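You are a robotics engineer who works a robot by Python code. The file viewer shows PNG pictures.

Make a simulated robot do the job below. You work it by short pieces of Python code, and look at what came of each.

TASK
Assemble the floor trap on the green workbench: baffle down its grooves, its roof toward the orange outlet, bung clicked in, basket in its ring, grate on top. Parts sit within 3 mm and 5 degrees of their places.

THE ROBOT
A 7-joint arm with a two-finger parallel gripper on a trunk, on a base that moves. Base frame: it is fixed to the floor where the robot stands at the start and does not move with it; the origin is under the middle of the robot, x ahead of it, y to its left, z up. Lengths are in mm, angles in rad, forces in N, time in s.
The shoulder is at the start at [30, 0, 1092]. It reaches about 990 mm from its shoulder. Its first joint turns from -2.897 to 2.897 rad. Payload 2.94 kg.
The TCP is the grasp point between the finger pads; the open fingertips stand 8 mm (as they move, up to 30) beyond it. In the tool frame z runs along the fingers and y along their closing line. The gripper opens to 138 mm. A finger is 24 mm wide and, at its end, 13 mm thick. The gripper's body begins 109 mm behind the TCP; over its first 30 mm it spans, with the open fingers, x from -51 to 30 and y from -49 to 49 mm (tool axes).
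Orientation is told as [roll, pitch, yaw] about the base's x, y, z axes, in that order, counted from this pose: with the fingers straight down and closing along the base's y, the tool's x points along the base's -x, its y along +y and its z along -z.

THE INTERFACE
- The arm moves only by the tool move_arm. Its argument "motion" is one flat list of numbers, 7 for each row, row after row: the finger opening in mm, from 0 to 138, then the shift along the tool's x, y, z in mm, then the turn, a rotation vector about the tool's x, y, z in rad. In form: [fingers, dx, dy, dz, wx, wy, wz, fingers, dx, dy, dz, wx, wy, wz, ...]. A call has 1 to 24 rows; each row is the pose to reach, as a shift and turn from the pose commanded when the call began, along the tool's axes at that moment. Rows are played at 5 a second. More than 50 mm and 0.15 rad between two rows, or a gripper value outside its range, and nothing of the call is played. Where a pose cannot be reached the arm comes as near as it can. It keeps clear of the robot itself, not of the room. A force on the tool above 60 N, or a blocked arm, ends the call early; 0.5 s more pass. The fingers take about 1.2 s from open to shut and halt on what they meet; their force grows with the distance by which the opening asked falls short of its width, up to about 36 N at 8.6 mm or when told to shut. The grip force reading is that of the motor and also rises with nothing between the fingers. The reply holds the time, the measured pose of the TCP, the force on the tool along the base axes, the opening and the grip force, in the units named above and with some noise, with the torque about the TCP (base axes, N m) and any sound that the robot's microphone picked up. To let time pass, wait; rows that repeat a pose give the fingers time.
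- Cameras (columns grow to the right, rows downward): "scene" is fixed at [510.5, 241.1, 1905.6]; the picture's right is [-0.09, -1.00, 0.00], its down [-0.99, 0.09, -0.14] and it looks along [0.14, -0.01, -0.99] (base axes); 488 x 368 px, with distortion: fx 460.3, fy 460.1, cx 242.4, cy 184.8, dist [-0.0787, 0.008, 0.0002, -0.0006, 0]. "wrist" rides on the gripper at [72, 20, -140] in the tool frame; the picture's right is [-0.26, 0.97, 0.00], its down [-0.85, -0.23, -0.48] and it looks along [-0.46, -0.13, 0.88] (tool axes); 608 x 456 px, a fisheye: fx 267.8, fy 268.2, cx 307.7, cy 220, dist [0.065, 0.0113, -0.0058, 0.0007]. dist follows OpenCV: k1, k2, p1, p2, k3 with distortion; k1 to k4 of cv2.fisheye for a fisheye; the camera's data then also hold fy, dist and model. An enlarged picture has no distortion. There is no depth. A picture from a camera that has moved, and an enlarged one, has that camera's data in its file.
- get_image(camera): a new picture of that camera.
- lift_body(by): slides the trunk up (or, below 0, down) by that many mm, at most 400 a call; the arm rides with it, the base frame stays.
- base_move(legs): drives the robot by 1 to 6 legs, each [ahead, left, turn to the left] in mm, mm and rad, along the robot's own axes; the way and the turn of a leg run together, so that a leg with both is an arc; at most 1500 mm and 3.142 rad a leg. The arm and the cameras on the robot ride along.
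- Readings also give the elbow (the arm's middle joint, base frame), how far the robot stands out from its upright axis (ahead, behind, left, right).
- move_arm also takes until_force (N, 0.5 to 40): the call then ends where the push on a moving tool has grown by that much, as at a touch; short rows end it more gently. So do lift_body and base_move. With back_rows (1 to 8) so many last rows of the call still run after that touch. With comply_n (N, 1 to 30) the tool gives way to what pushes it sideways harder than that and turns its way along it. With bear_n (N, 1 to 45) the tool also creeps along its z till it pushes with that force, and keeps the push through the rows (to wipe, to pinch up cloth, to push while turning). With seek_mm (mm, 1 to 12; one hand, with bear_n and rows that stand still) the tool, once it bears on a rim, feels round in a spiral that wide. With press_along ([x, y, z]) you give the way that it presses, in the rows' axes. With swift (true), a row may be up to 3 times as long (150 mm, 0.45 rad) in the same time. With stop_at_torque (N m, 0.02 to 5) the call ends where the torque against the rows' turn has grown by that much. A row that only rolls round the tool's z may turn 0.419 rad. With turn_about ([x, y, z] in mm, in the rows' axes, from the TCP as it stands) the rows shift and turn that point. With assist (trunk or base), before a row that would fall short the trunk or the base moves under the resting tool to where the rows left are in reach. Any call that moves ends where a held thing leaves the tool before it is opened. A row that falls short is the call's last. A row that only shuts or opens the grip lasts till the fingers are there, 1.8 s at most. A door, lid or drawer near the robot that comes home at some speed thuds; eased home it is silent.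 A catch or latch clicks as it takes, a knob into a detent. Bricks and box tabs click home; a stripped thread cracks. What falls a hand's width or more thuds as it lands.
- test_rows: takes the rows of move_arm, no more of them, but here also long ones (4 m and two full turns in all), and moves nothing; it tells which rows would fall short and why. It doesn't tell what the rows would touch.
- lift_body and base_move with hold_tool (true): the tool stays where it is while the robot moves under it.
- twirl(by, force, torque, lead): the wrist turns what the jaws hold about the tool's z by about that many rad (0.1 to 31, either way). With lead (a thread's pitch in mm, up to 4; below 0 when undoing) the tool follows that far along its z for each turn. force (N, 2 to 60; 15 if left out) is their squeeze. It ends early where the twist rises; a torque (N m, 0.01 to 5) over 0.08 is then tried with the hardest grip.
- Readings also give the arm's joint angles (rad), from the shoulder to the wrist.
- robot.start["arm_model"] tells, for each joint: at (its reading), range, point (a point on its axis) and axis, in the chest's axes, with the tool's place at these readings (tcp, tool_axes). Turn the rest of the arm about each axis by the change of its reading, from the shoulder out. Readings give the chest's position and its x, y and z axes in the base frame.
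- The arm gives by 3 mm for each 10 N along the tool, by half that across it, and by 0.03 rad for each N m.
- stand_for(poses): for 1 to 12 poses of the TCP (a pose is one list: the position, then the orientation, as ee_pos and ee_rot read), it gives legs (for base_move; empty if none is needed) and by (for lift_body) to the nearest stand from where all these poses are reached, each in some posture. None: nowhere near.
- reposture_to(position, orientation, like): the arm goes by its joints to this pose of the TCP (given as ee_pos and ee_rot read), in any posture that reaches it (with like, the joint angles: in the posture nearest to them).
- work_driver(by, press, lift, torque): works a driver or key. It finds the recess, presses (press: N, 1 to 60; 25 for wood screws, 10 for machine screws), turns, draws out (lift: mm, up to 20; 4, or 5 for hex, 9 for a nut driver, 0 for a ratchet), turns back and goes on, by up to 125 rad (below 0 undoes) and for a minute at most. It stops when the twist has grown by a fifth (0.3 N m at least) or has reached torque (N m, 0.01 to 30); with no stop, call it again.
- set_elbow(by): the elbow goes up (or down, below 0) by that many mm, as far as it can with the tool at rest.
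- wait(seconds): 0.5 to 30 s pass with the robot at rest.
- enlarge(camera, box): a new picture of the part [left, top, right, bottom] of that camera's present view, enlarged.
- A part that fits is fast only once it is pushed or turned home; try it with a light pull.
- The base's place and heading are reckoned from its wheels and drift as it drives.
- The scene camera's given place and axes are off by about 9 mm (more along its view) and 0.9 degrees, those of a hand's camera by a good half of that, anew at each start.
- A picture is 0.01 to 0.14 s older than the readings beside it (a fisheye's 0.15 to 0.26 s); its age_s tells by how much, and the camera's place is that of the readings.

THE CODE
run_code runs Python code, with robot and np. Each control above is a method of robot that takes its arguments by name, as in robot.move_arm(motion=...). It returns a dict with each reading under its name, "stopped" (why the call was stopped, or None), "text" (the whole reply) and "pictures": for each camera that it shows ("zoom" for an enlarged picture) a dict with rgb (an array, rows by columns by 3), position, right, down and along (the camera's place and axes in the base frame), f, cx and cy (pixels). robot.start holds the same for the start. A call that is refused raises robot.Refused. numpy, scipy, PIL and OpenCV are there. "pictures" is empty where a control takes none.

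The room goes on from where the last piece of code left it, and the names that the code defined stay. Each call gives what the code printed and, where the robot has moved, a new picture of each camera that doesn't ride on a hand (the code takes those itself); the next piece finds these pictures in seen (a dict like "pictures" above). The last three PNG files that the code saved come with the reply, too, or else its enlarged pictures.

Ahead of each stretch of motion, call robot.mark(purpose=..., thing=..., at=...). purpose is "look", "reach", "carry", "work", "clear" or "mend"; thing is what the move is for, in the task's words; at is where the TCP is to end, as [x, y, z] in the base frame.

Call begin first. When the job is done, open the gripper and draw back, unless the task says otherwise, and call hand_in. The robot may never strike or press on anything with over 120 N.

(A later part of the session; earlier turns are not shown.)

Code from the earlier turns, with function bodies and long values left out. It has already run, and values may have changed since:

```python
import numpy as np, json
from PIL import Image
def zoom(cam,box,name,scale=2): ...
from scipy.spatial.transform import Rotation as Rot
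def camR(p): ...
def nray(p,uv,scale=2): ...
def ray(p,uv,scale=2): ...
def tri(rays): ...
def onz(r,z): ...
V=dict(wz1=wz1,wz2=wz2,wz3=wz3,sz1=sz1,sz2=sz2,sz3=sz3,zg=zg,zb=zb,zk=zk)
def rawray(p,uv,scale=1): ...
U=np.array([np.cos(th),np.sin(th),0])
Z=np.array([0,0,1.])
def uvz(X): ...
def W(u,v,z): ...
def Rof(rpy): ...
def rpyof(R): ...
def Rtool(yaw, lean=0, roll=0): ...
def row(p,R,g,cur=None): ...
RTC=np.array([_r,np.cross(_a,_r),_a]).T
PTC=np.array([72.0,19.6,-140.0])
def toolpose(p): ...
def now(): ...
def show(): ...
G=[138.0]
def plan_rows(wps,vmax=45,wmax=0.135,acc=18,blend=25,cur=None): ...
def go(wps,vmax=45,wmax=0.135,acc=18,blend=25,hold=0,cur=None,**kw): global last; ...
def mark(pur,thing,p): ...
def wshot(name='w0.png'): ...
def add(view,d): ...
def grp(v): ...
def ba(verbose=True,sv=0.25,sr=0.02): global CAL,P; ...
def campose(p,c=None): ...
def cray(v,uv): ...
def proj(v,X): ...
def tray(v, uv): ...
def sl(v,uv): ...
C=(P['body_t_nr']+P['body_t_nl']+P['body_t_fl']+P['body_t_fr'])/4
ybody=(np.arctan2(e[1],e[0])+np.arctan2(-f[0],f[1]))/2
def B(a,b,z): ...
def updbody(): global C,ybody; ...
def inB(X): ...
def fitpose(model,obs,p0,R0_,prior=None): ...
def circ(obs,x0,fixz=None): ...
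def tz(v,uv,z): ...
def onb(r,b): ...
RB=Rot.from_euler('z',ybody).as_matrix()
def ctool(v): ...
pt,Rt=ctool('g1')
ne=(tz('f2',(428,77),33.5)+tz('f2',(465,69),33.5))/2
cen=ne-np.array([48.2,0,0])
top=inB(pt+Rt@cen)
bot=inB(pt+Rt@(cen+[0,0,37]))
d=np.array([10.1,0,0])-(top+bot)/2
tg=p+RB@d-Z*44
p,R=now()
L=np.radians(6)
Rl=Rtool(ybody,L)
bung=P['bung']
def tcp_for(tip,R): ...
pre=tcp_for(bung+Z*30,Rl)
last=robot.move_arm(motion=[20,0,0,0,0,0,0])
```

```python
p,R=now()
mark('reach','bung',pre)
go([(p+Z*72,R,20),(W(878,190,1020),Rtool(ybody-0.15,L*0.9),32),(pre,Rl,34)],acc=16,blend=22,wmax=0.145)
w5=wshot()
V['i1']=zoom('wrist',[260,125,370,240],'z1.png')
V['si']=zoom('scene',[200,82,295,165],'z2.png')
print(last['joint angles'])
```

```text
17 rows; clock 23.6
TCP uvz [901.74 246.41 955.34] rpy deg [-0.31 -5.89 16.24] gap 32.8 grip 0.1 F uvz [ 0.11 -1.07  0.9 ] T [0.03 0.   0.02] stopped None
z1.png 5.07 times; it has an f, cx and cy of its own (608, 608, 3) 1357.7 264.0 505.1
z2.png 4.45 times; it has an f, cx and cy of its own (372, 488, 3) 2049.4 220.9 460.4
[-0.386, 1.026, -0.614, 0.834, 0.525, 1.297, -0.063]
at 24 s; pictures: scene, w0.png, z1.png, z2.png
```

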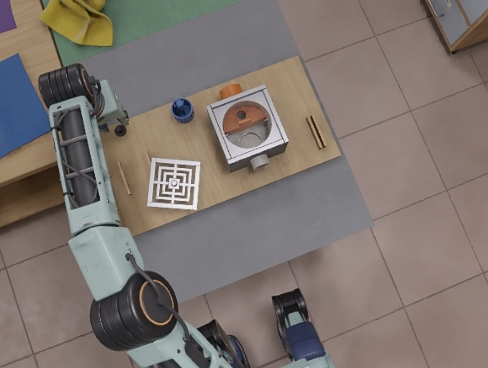

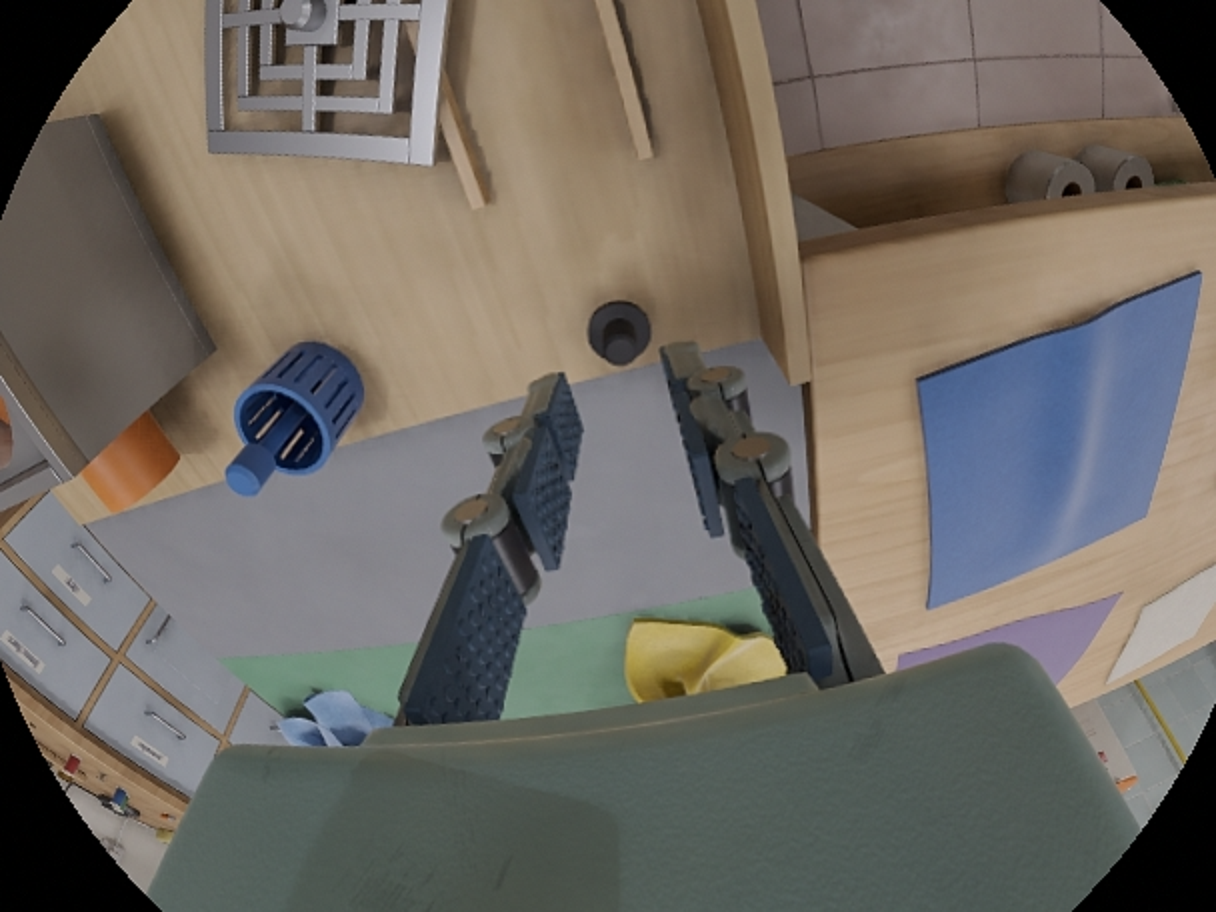

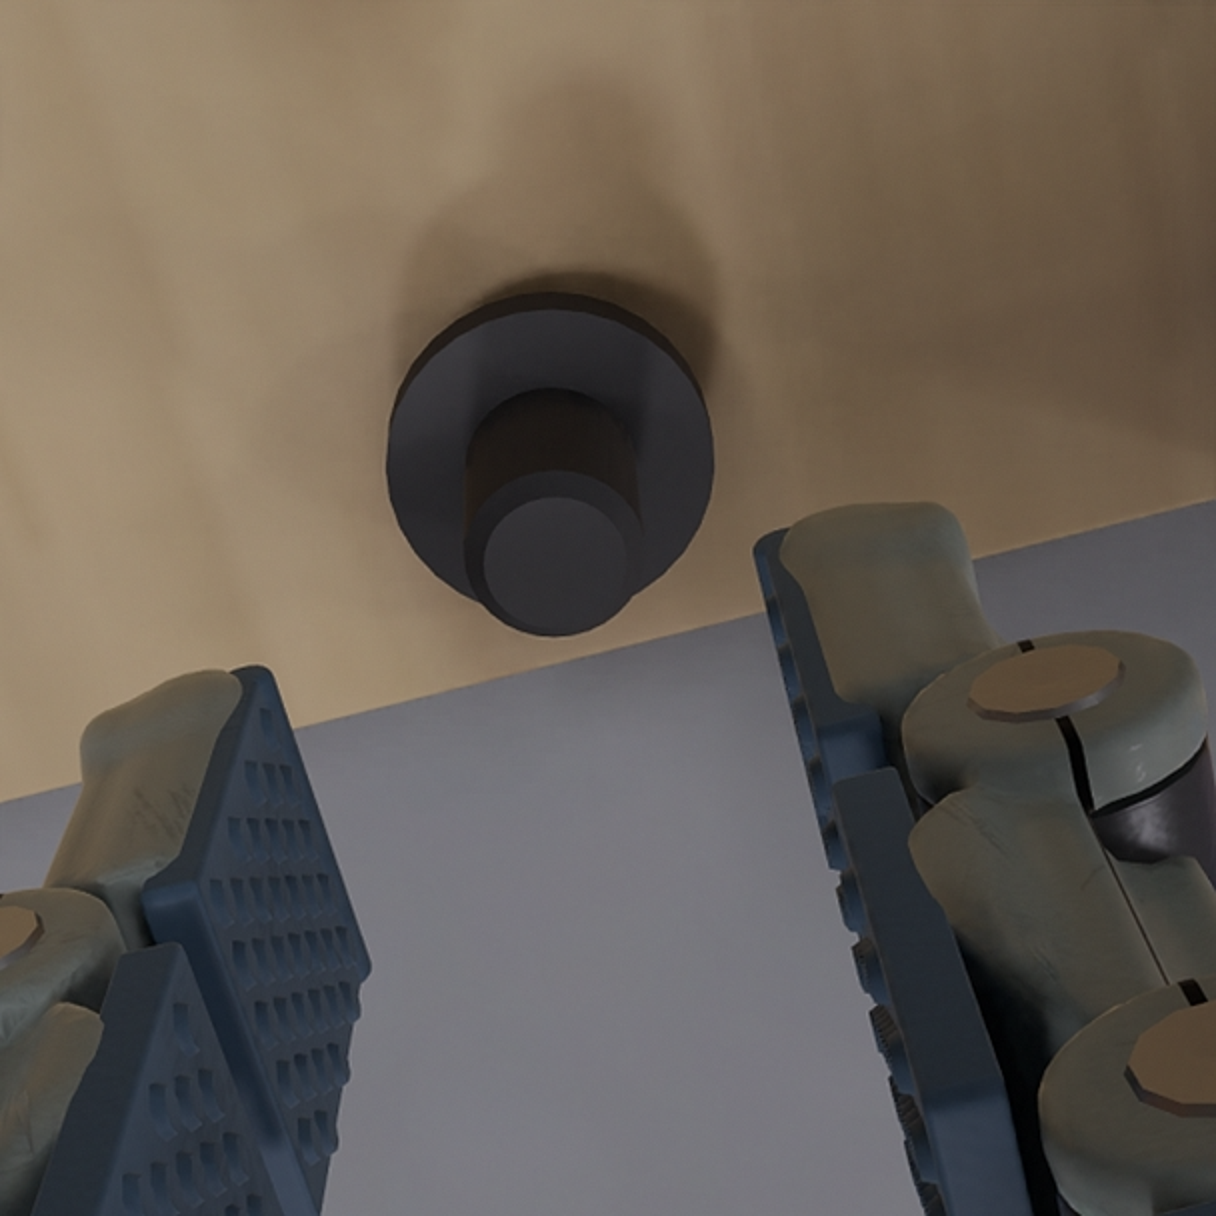

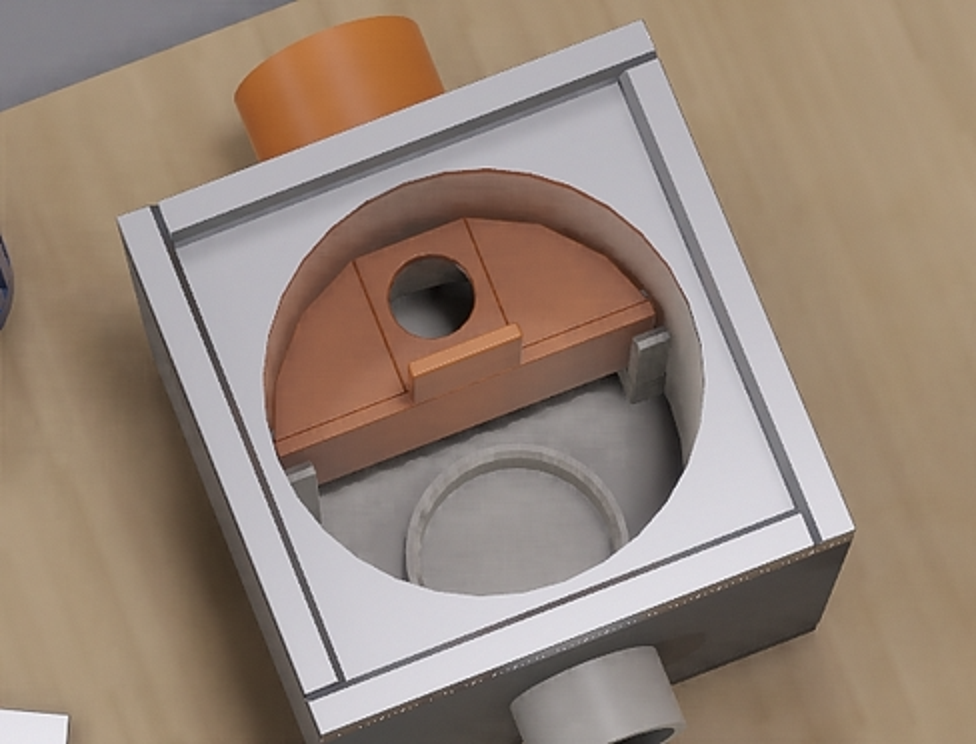

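```python
V['i2']=zoom('wrist',[100,160,195,255],'z1.png')
V['i3']=zoom('wrist',[95,0,250,110],'z2.png')
add('i1',{'bung':(555,566)})
ba(False,sv=0.6,sr=0.04);updbody();print(uvz(P['bung']))
def axis_z(v,uv,xy):
    o,d=cray(v,uv);t=((xy[:2]-o[:2])@d[:2])/(d[:2]@d[:2]);X=o+t*d;return X[2],np.linalg.norm(X[:2]-xy[:2])
print('flange top',axis_z('i1',(550,464),P['bung']),axis_z('a1',(909,812),P['bung']))
zf=axis_z('i1',(550,464),P['bung'])[0]
print('flange dia',np.linalg.norm(onz(cray('i1',(386,462)),zf)-onz(cray('i1',(714,462)),zf)),'stem',np.linalg.norm(onz(cray('i1',(464,552)),893)-onz(cray('i1',(644,552)),893)))
print('hole',inB(onz(cray('si',(431.5,296.5)),935)),np.linalg.norm(onz(cray('si',(387,297)),935)-onz(cray('si',(476,297)),935)))
```

```text
z1.png 4.55 times; it has an f, cx and cy of its own (608, 608, 3) 1219.1 1146.6 373.6
z2.png 2.26 times; it has an f, cx and cy of its own (608, 608, 3) 604.9 746.3 820.9
scene [ -7.2   -9.47 -13.83   0.21  -0.26   0.16] mount [-0.43 -0.12 -0.99  0.41 -0.39  0.11] +- [0.41 0.27 0.95 0.06 0.06 0.07]
[ 193.3  261.5 1386.1] [ 1.13 -1.83  0.62  0.02 -0.05  0.13]
[ 251.1  499.7 1387.1] [-0.05 -0.02  0.52 -0.01 -0.01 -0.01]
[ 568.1  173.9 1213.5] [ 0.33  0.81 -0.09 -0.02  0.02  0.01]
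[ 680.1   42.  1079.4] [ 0.84  0.62  1.42  0.01 -0.01  0.02]
[ 682.3   43.6 1131.4] [-0.94 -0.36 -0.84 -0.04  0.04 -0.02]
[ 709.8  482.3 1087.1] [-0.46 -0.22 -0.21 -0.    0.01 -0.  ]
[ 767.4  279.6 1197. ] [ 0.62 -0.51 -1.4  -0.   -0.01 -0.01]
[ 768.9  280.2 1148.6] [-0.33 -0.12 -0.21  0.01  0.    0.01]
rms px 0.8278431506146604
body [788.76 -17.41 974.3 ] 16.231687066603822
[904.99 247.67 895.34]
flange top (np.float64(875.7636145679835), np.float64(0.07557418424157265)) (np.float64(877.686241815111), np.float64(0.07678338958239592))
flange dia 27.348725347987134 stem 14.072759032641287
hole [ 32.62   0.48 935.  ] 21.467955069601977
at 24 s; pictures: z1.png, z2.png
```

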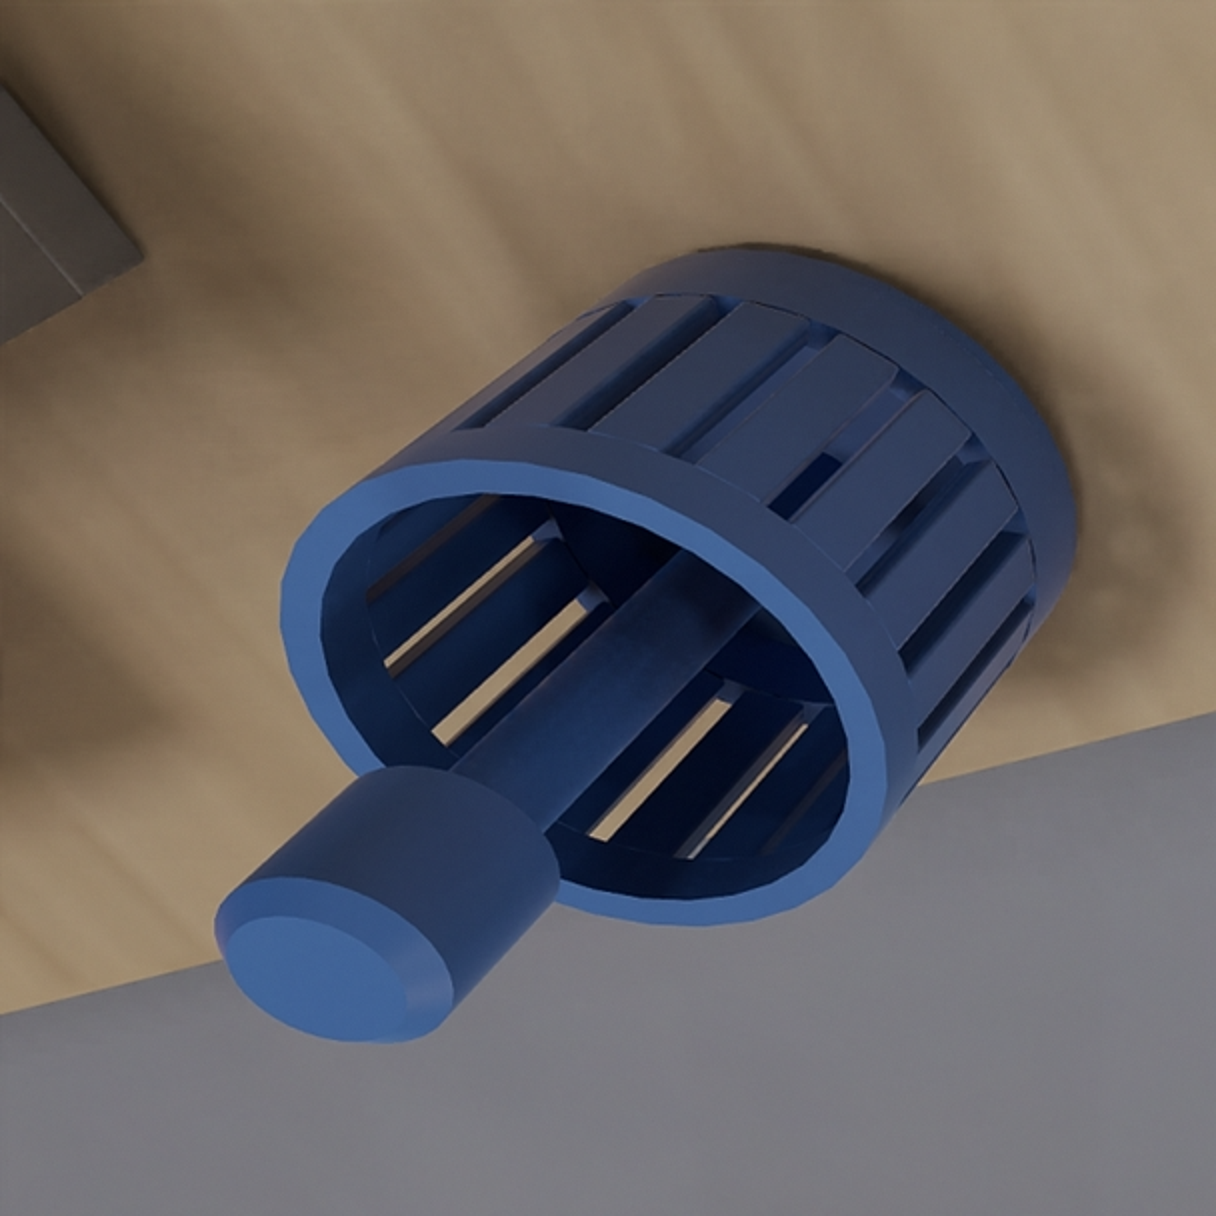

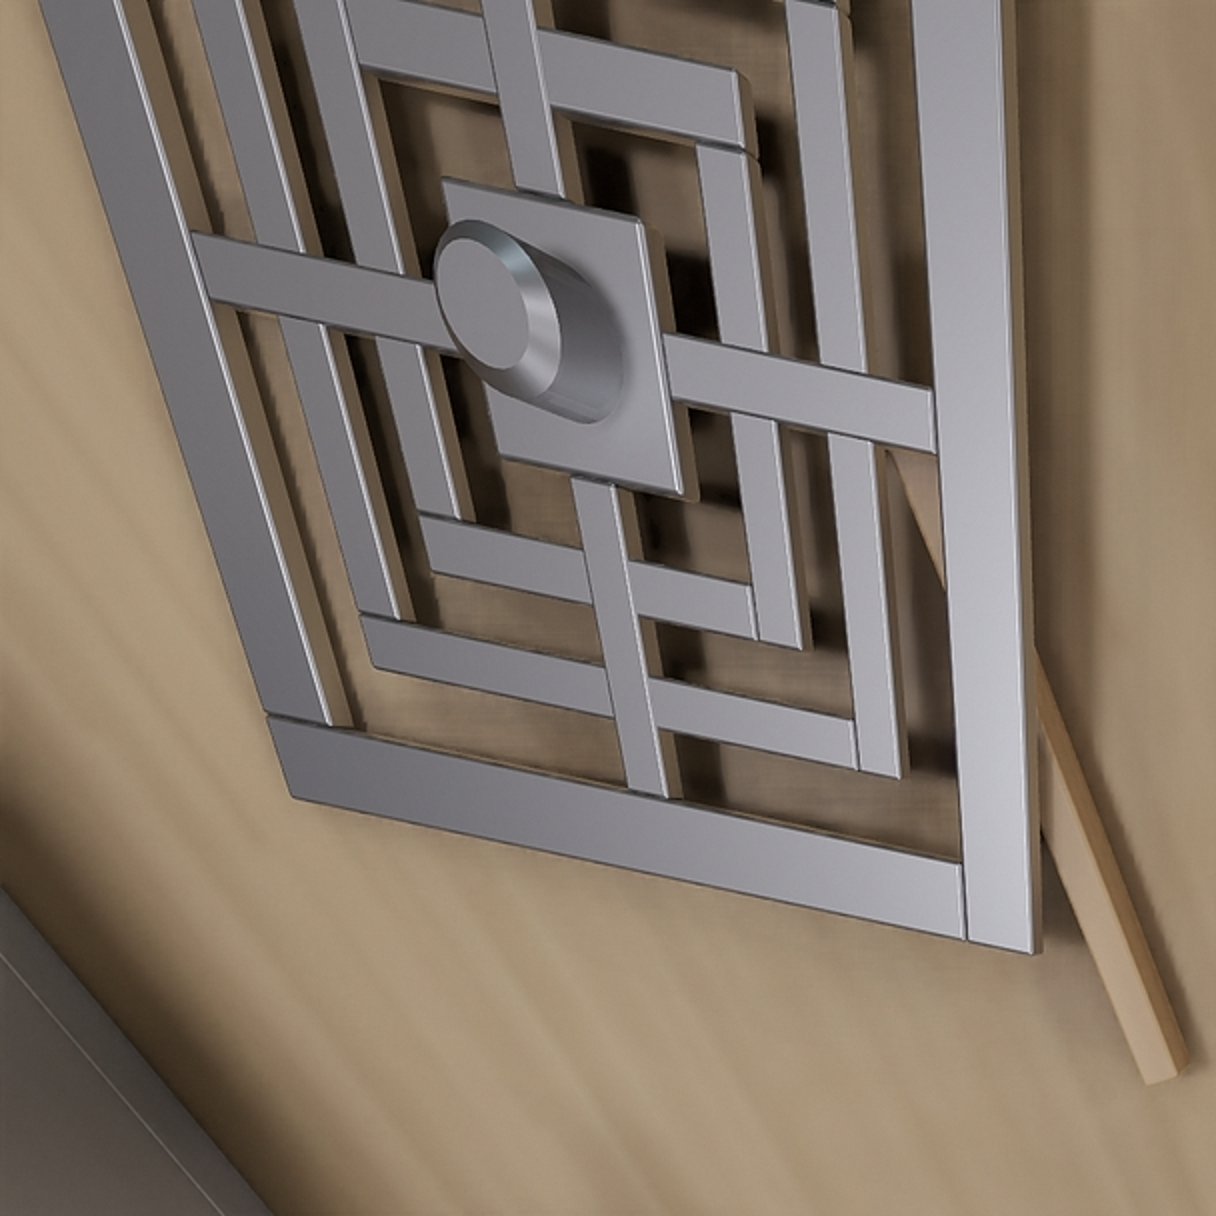

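```python
add('i2',{'bask':(317,978)})
add('i3',{'gk':(483,303),'g4':(292,797),'g3':(1034,954)})
ba(False,sv=0.6,sr=0.04);updbody();print(uvz(P['bung']))
p,R=now();pt,Rt=ctool('i1');off=p-pt;print('off',off)
tip=P['bung']-Z*15-U*2
tg=tcp_for(tip,Rl)+off
mark('reach','bung',tg)
go([(tg,Rl,26)],vmax=18,acc=9)
V['j1']=zoom('wrist',[255,145,365,260],'z1.png')
print(uvz(tg))
```

```text
scene [ -8.25  -9.48 -14.2    0.21  -0.32   0.18] mount [-0.45 -0.19 -0.88  0.41 -0.39  0.06] +- [0.41 0.26 0.94 0.06 0.05 0.07]
[ 193.3  261.5 1386.1] [ 1.13 -1.9   0.65  0.02 -0.05  0.11]
[ 251.1  499.7 1387.1] [-0.14 -0.23  0.53 -0.01 -0.01 -0.03]
[ 568.1  173.9 1213.5] [ 0.24  0.81 -0.02 -0.02  0.03  0.  ]
[ 680.1   42.  1079.4] [ 0.79  0.7   1.46  0.01 -0.01  0.02]
[ 682.3   43.6 1131.4] [-0.99 -0.28 -0.8  -0.04  0.04 -0.02]
[ 709.8  482.3 1087.1] [-0.02 -0.21 -0.42 -0.02  0.    0.03]
[ 767.4  279.6 1197. ] [ 0.52 -0.47 -1.37 -0.   -0.01 -0.01]
[ 768.9  280.2 1148.6] [-0.44 -0.07 -0.17  0.01  0.01  0.  ]
rms px 0.8669098682309089
body [788.63 -17.33 974.26] 16.265075136145555
[905.24 247.59 895.23]
off [0.03 0.2  0.42]
5 rows; clock 25.1
TCP uvz [899.96 241.19 925.59] rpy deg [-1.21 -7.02 16.31] gap 26.7 grip 2.7 F uvz [ 1.3  -7.76 24.5 ] T [-0.57  0.1   0.09] stopped None
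z1.png 5.15 times; it has an f, cx and cy of its own (608, 608, 3) 1378.5 291.4 398.5
[900.19 247.77 910.49]
at 25 s; pictures: scene, z1.png
```

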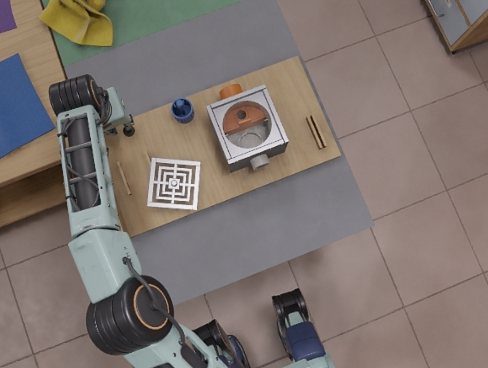

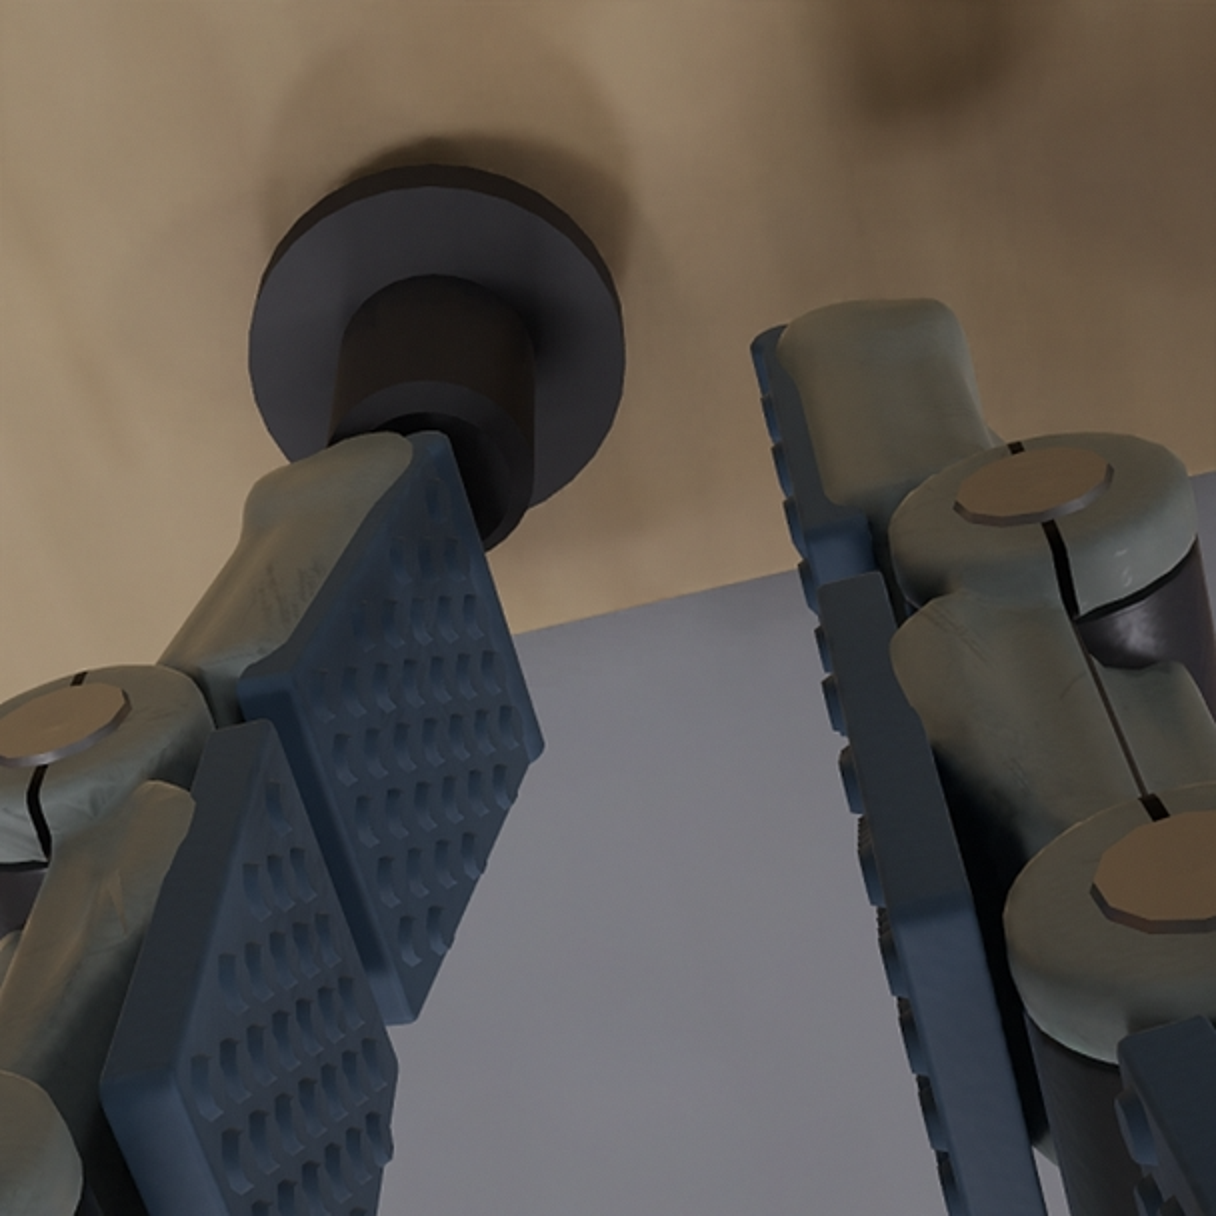

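```python
print(last['text'])
w6=wshot()
V['sj']=zoom('scene',[90,108,150,153],'z1.png')
V['j2']=zoom('wrist',[100,160,195,255],'z2.png')
print('bung now (wrist)',uvz(onz(cray('j1',(437,359)),876)),'was',uvz(P['bung']))
print('basket should be at',proj('j2',P['bask']))
print(uvz(now()[0]))
```

```text
clock: 25.1
ee_pos: [797.2, 481.3, 926.0]
ee_rot: [-0.021, -0.124, 0.286]
ft_force: [3.4, -7.1, 24.5]
ft_torque: [-0.58, -0.06, 0.09]
finger_gap: 26.7
grip_force: 2.7
joint angles: [-0.417, 1.044, -0.642, 0.915, 0.55, 1.206, -0.093]
elbow: [430.0, 395.6, 1251.0]
joints allow a turn about the tool's z of: [3.316, -3.142]
trunk travel left (down, up): [-312.0, 141.0]
robot x, y, heading: [136.7, 196.6, 0.284]
stands out: [749.0, 283.0, 283.0, 283.0]
chest position: [136.8, 192.1, 1093.1]
chest axes: [[0.9604, 0.2785, 0.0027], [-0.2785, 0.9604, 0.0011], [-0.0022, -0.0018, 1.0]]
z1.png 7.96 times; it has an f, cx and cy of its own (372, 488, 3) 3662.0 1225.3 622.0
z2.png 4.55 times; it has an f, cx and cy of its own (608, 608, 3) 1219.1 1146.6 373.6
bung now (wrist) [897.64 230.37 876.  ] was [905.24 247.59 895.23]
basket should be at [[ 129.68 1262.5 ]]
[899.96 241.19 925.59]
at 25 s; pictures: w0.png, z1.png, z2.png
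```

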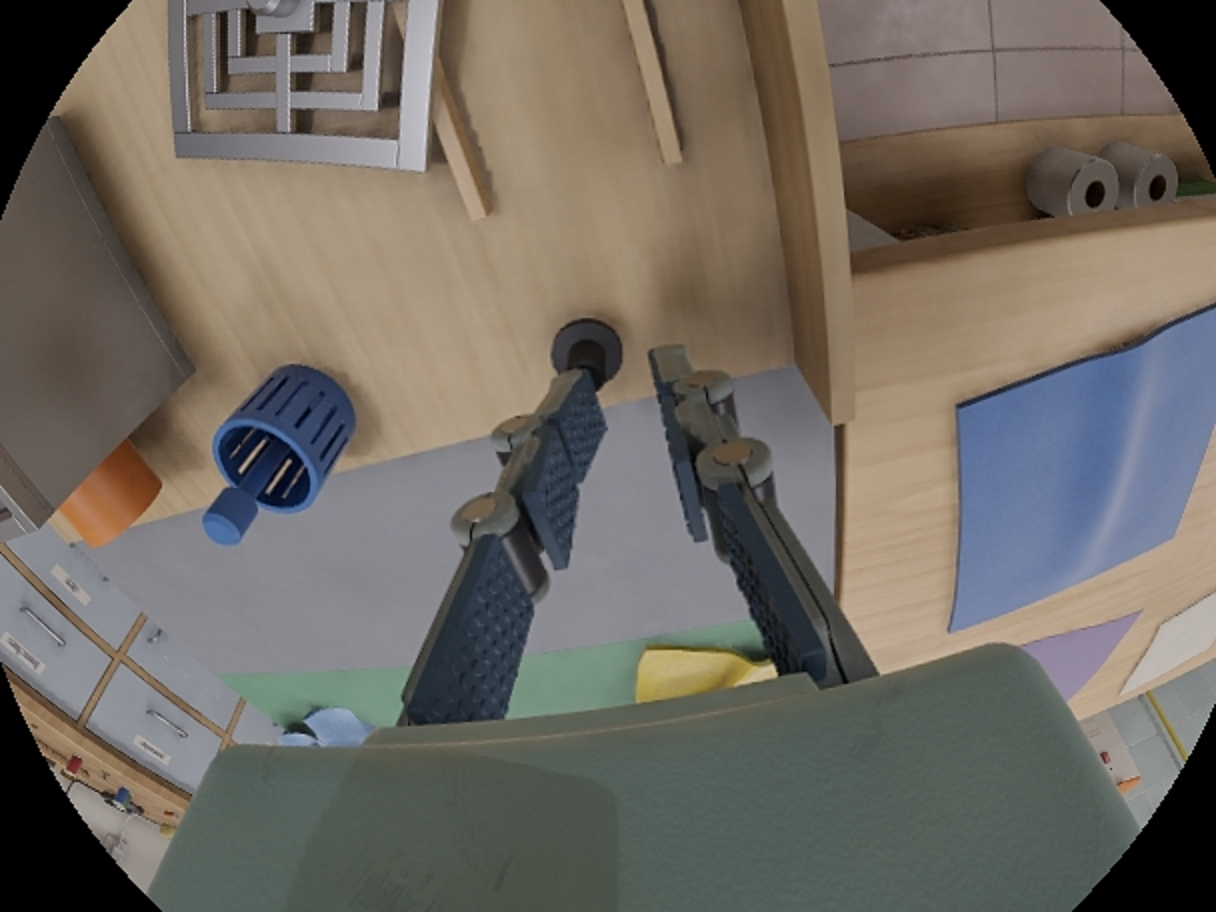

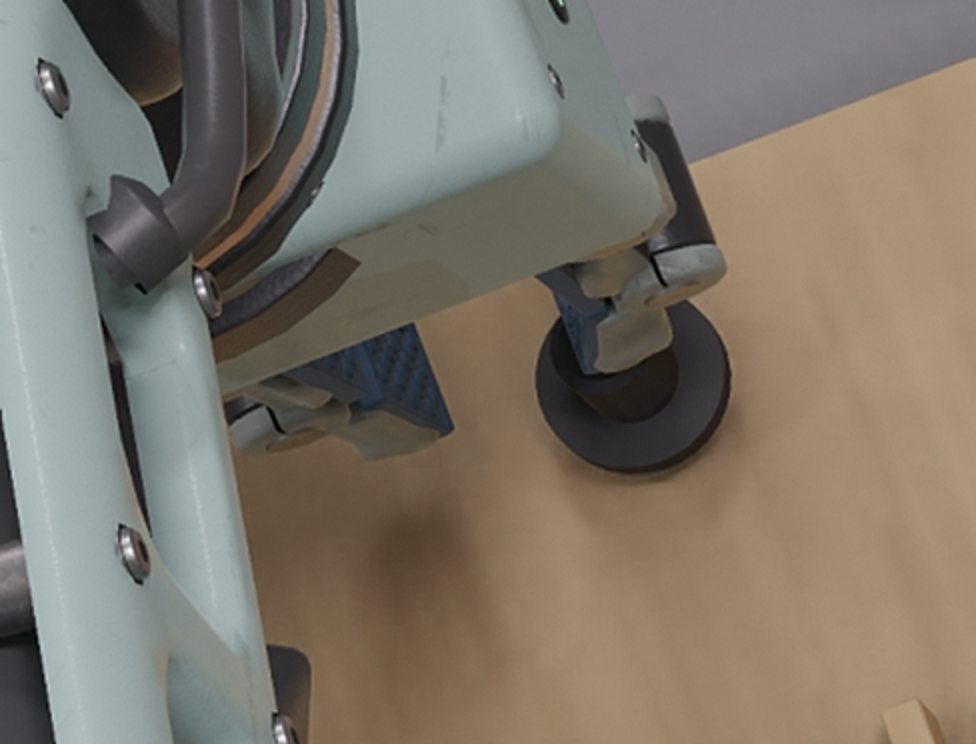

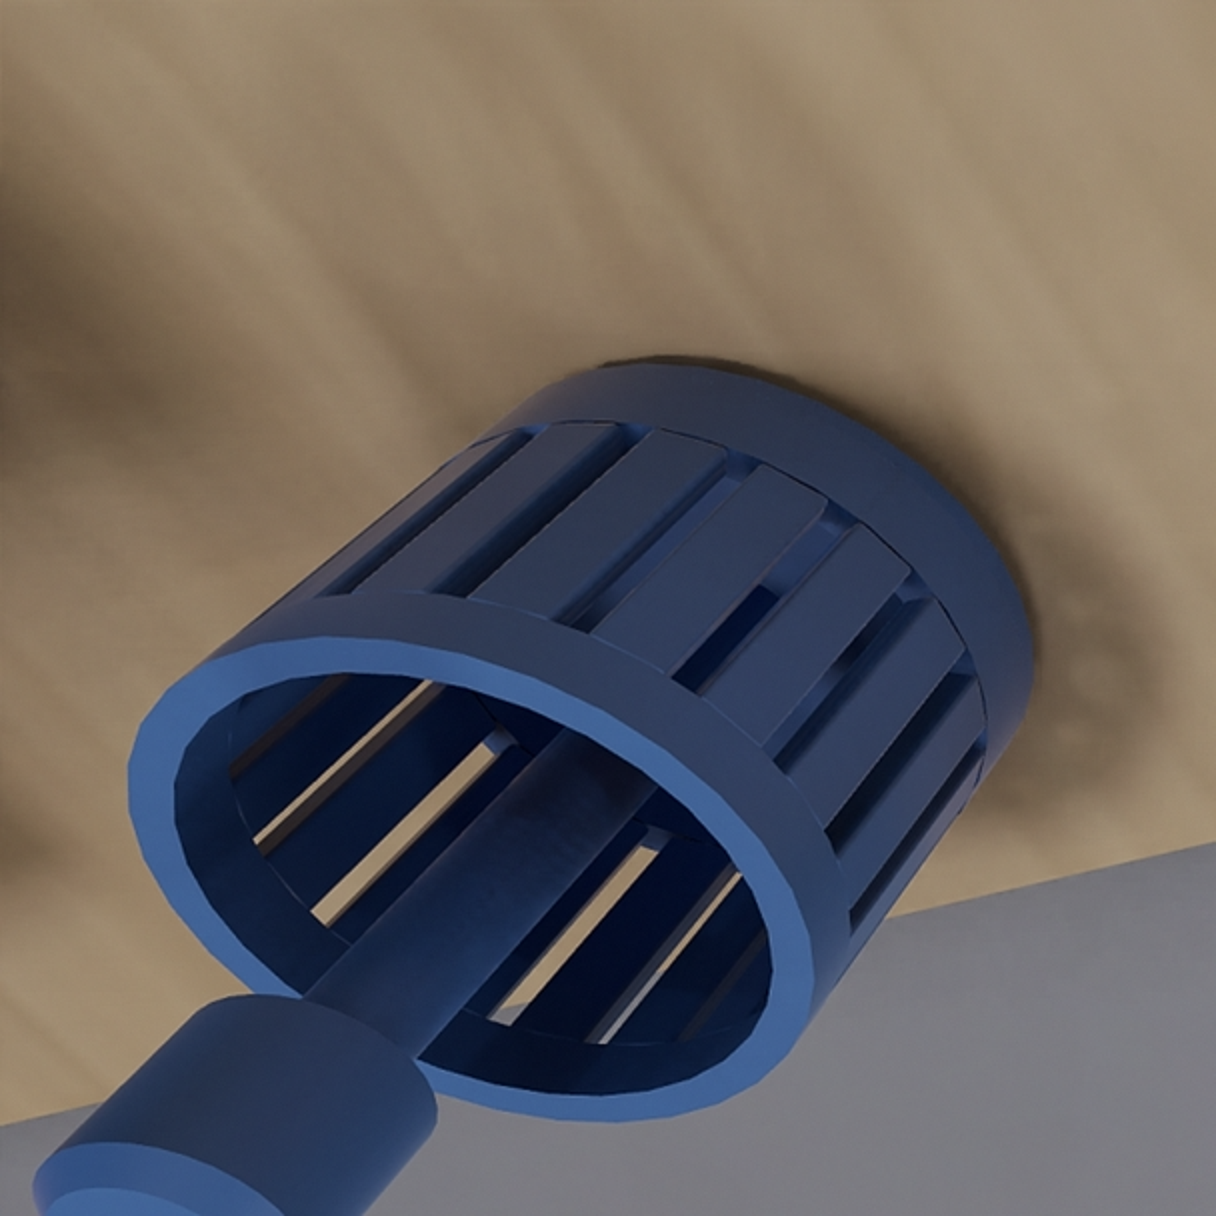

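```python
b2=onz(cray('sj',(633,378)),876.5);b2w=onz(cray('j1',(437,359)),876.5);print(uvz(b2),uvz(b2w),uvz(onz(cray('zb',(494,376)),876.5)))
p,R=now()
bn=np.r_[b2w[:2],895.3]
pre=tcp_for(bn+Z*12-U*2,Rl)
mark('mend','bung',pre)
go([(p,Rl,26),(p+Z*10,Rl,30),(pre,Rl,38)],vmax=10,acc=8,blend=2,cur=(tg,Rl))
V['k1']=zoom('wrist',[255,135,365,250],'z1.png')
V['sk']=zoom('scene',[90,108,150,153],'z2.png')
print(uvz(pre))
```

```text
[897.21 229.45 876.5 ] [897.41 230.46 876.5 ] [904.72 247.85 876.5 ]
6 rows; clock 26.9
TCP uvz [891.52 229.68 937.47] rpy deg [ 0.38 -6.2  16.43] gap 38.8 grip 0.1 F uvz [-0.04  0.22  0.1 ] T [-0.02  0.03 -0.02] stopped None
z1.png 5.12 times; it has an f, cx and cy of its own (608, 608, 3) 1371.4 291.5 452.1
z2.png 7.96 times; it has an f, cx and cy of its own (372, 488, 3) 3662.0 1225.3 622.0
[892.27 230.45 937.14]
at 27 s; pictures: scene, z1.png, z2.png
```

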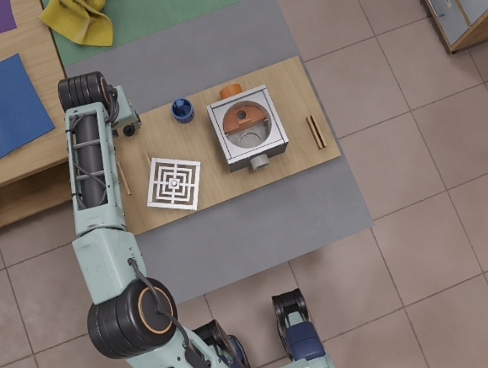

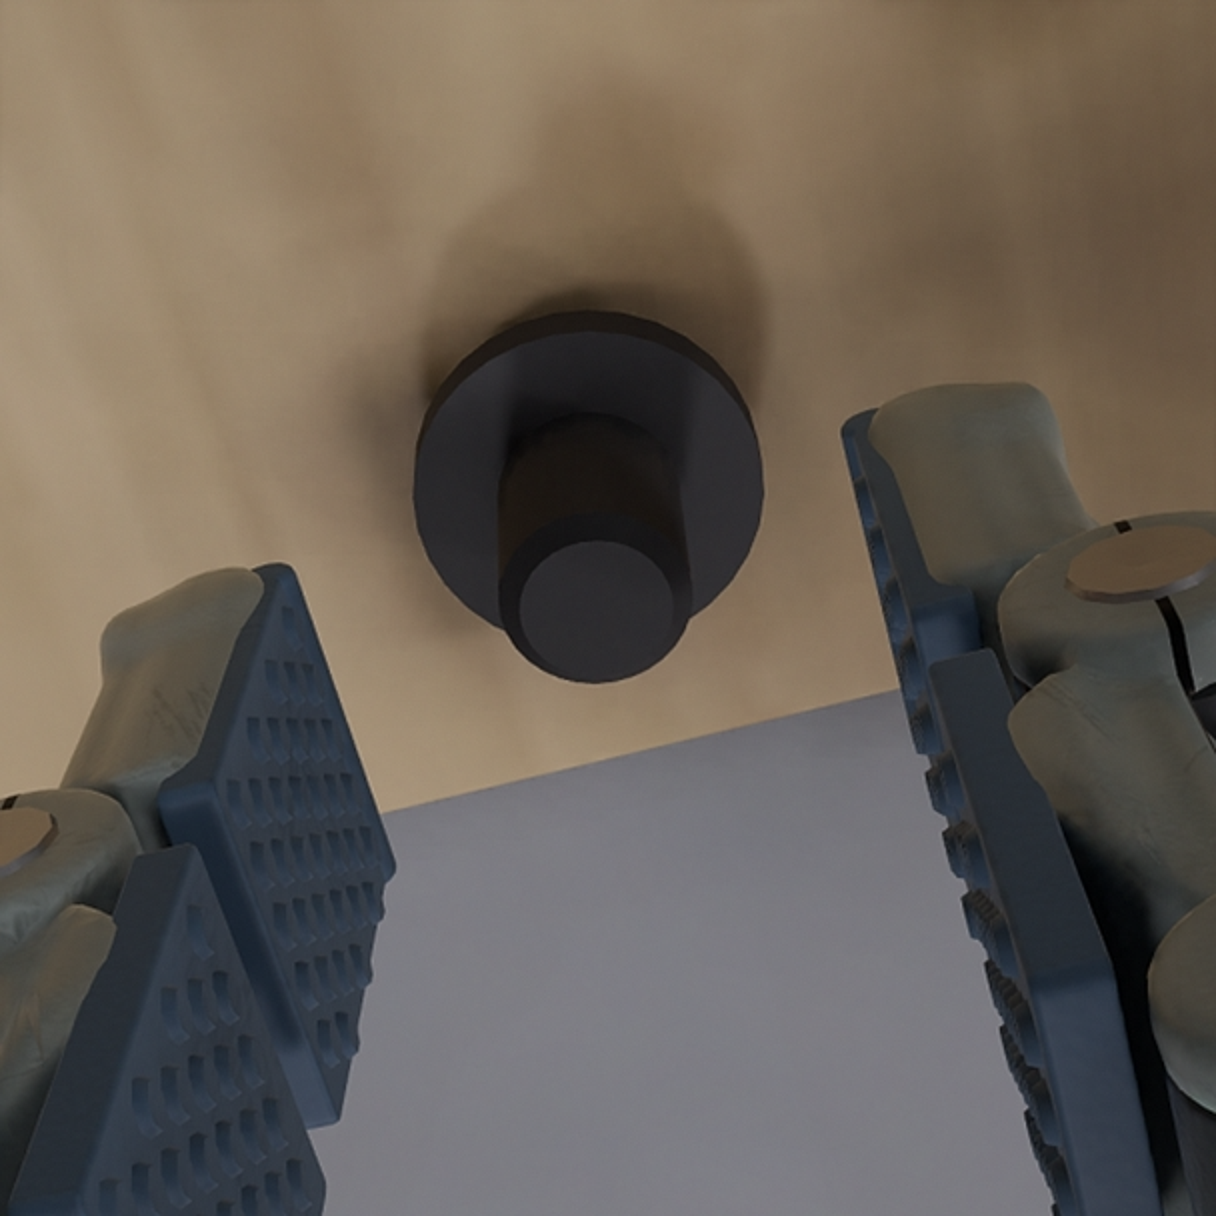

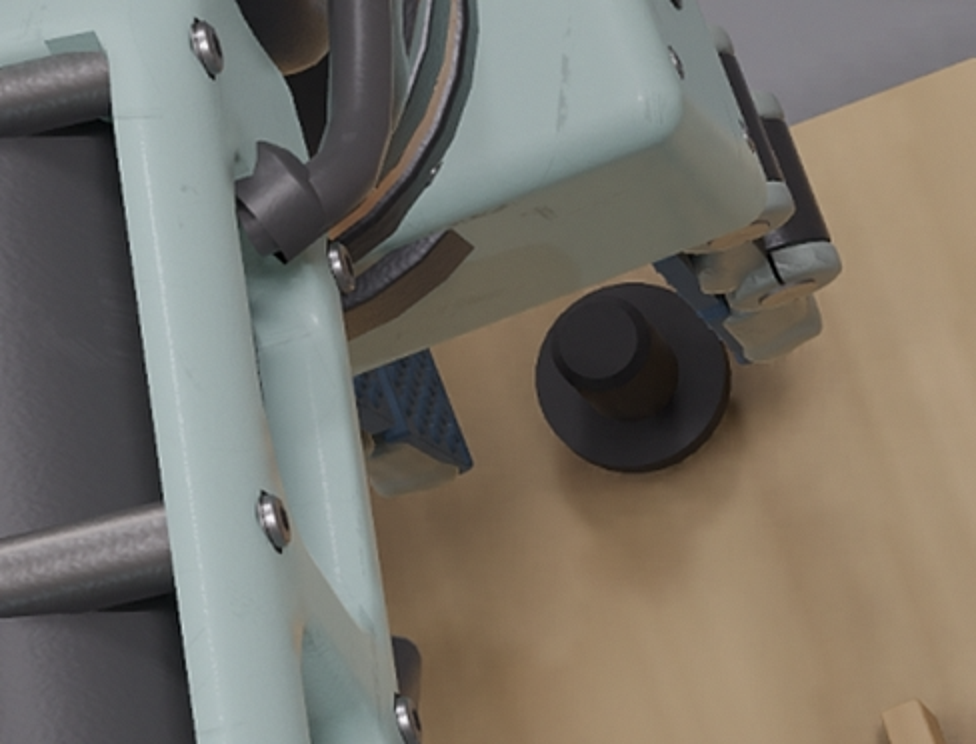

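```python
bn=onz(cray('k1',(597,612)),895.3);print(uvz(bn),uvz(onz(cray('sk',(595,341)),895.3)))
tg=tcp_for(bn-Z*15-U*2,Rl);print(uvz(tg))
mark('reach','bung',tg)
go([(tg,Rl,32)],vmax=5,acc=6,until_force=4)
V['l1']=zoom('wrist',[255,145,365,260],'z1.png')
```

```text
[899.02 229.18 895.3 ] [897.7  229.95 895.3 ]
[893.88 229.17 910.14]
7 rows; clock 28.7
TCP uvz [892.83 229.26 909.42] rpy deg [ 0.01 -6.02 16.06] gap 32.8 grip 0.0 F uvz [ 0.41 -0.74  0.7 ] T [ 0.   -0.02  0.  ] stopped None
z1.png 5.15 times; it has an f, cx and cy of its own (608, 608, 3) 1378.5 291.4 398.5
at 29 s; pictures: scene, z1.png
```

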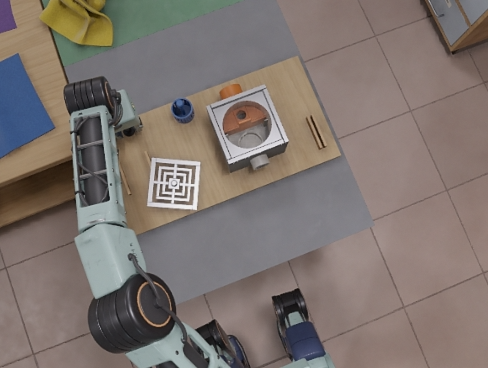

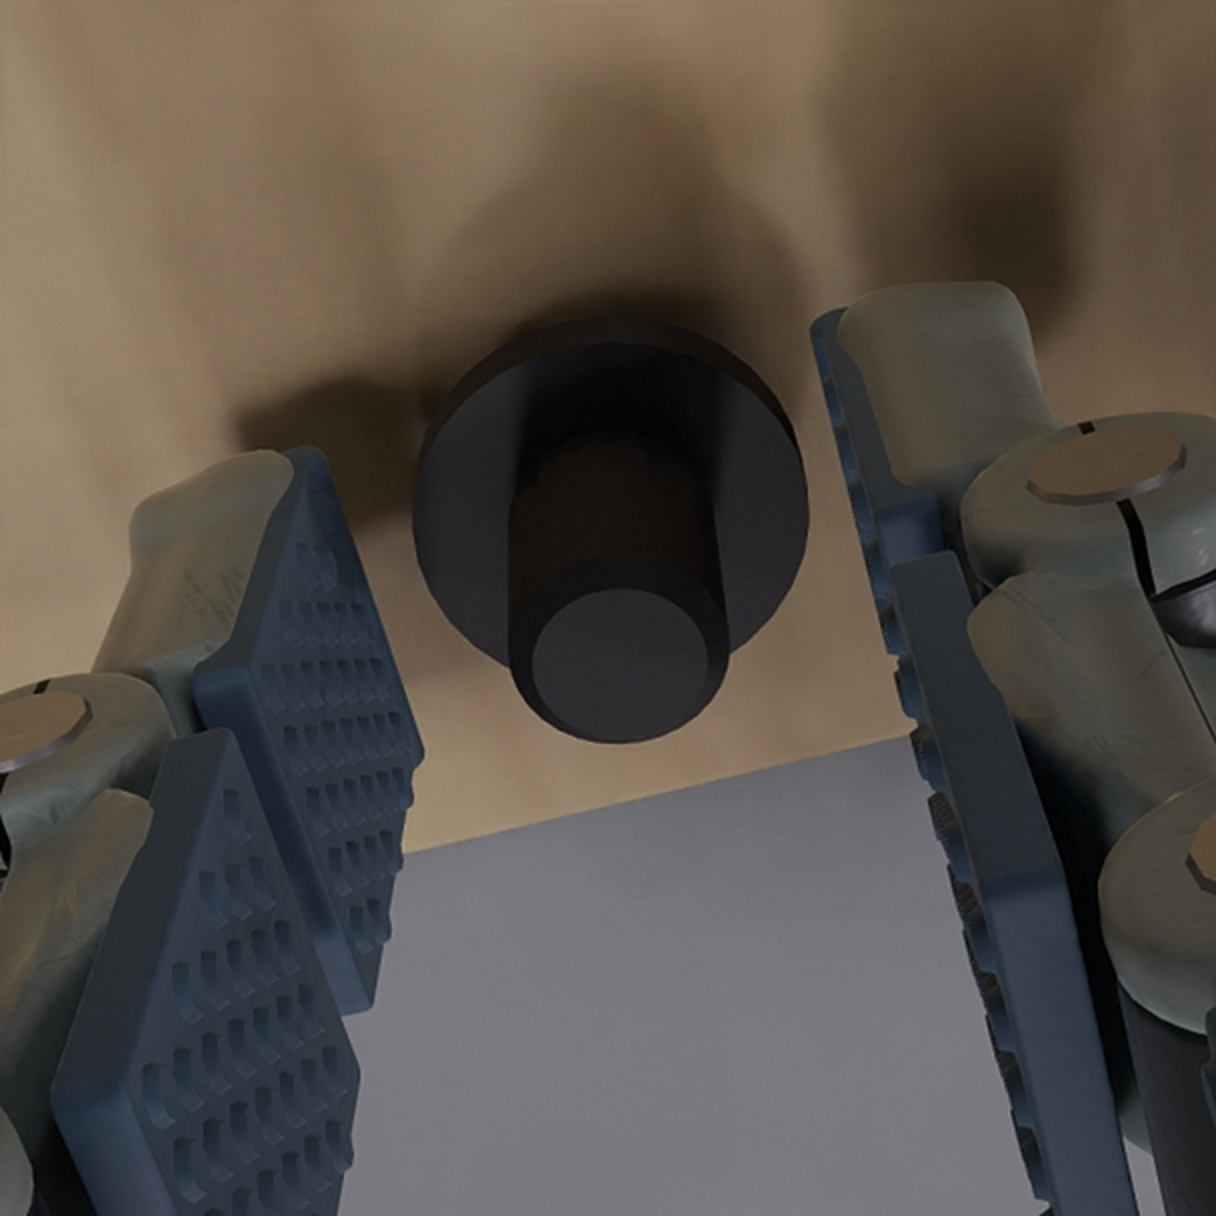

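```python
print(uvz(onz(cray('l1',(620,664)),895.3)))
last=robot.move_arm(motion=[0,0,0,0,0,0,0]);G[0]=0;show()
V['m1']=zoom('wrist',[255,145,365,260],'z1.png')
def bright(v,name,g=0.55):
    a=(255*(V[v]['rgb']/255.)**g).astype(np.uint8);im=Image.fromarray(a);im.resize((im.width*2,im.height*2),Image.BICUBIC).save(name)
bright('m1','z1.png')
pg,Rg=now()
```

```text
[896.63 230.12 895.3 ]
TCP uvz [893.   229.44 909.33] rpy deg [ 0.01 -6.03 16.07] gap 14.2 grip 36.0 F uvz [-0.29 -0.64 -0.1 ] T [-0.04 -0.03 -0.01] stopped None
z1.png 5.15 times; it has an f, cx and cy of its own (608, 608, 3) 1378.5 291.4 398.5
at 30 s; pictures: scene, z1.png
```

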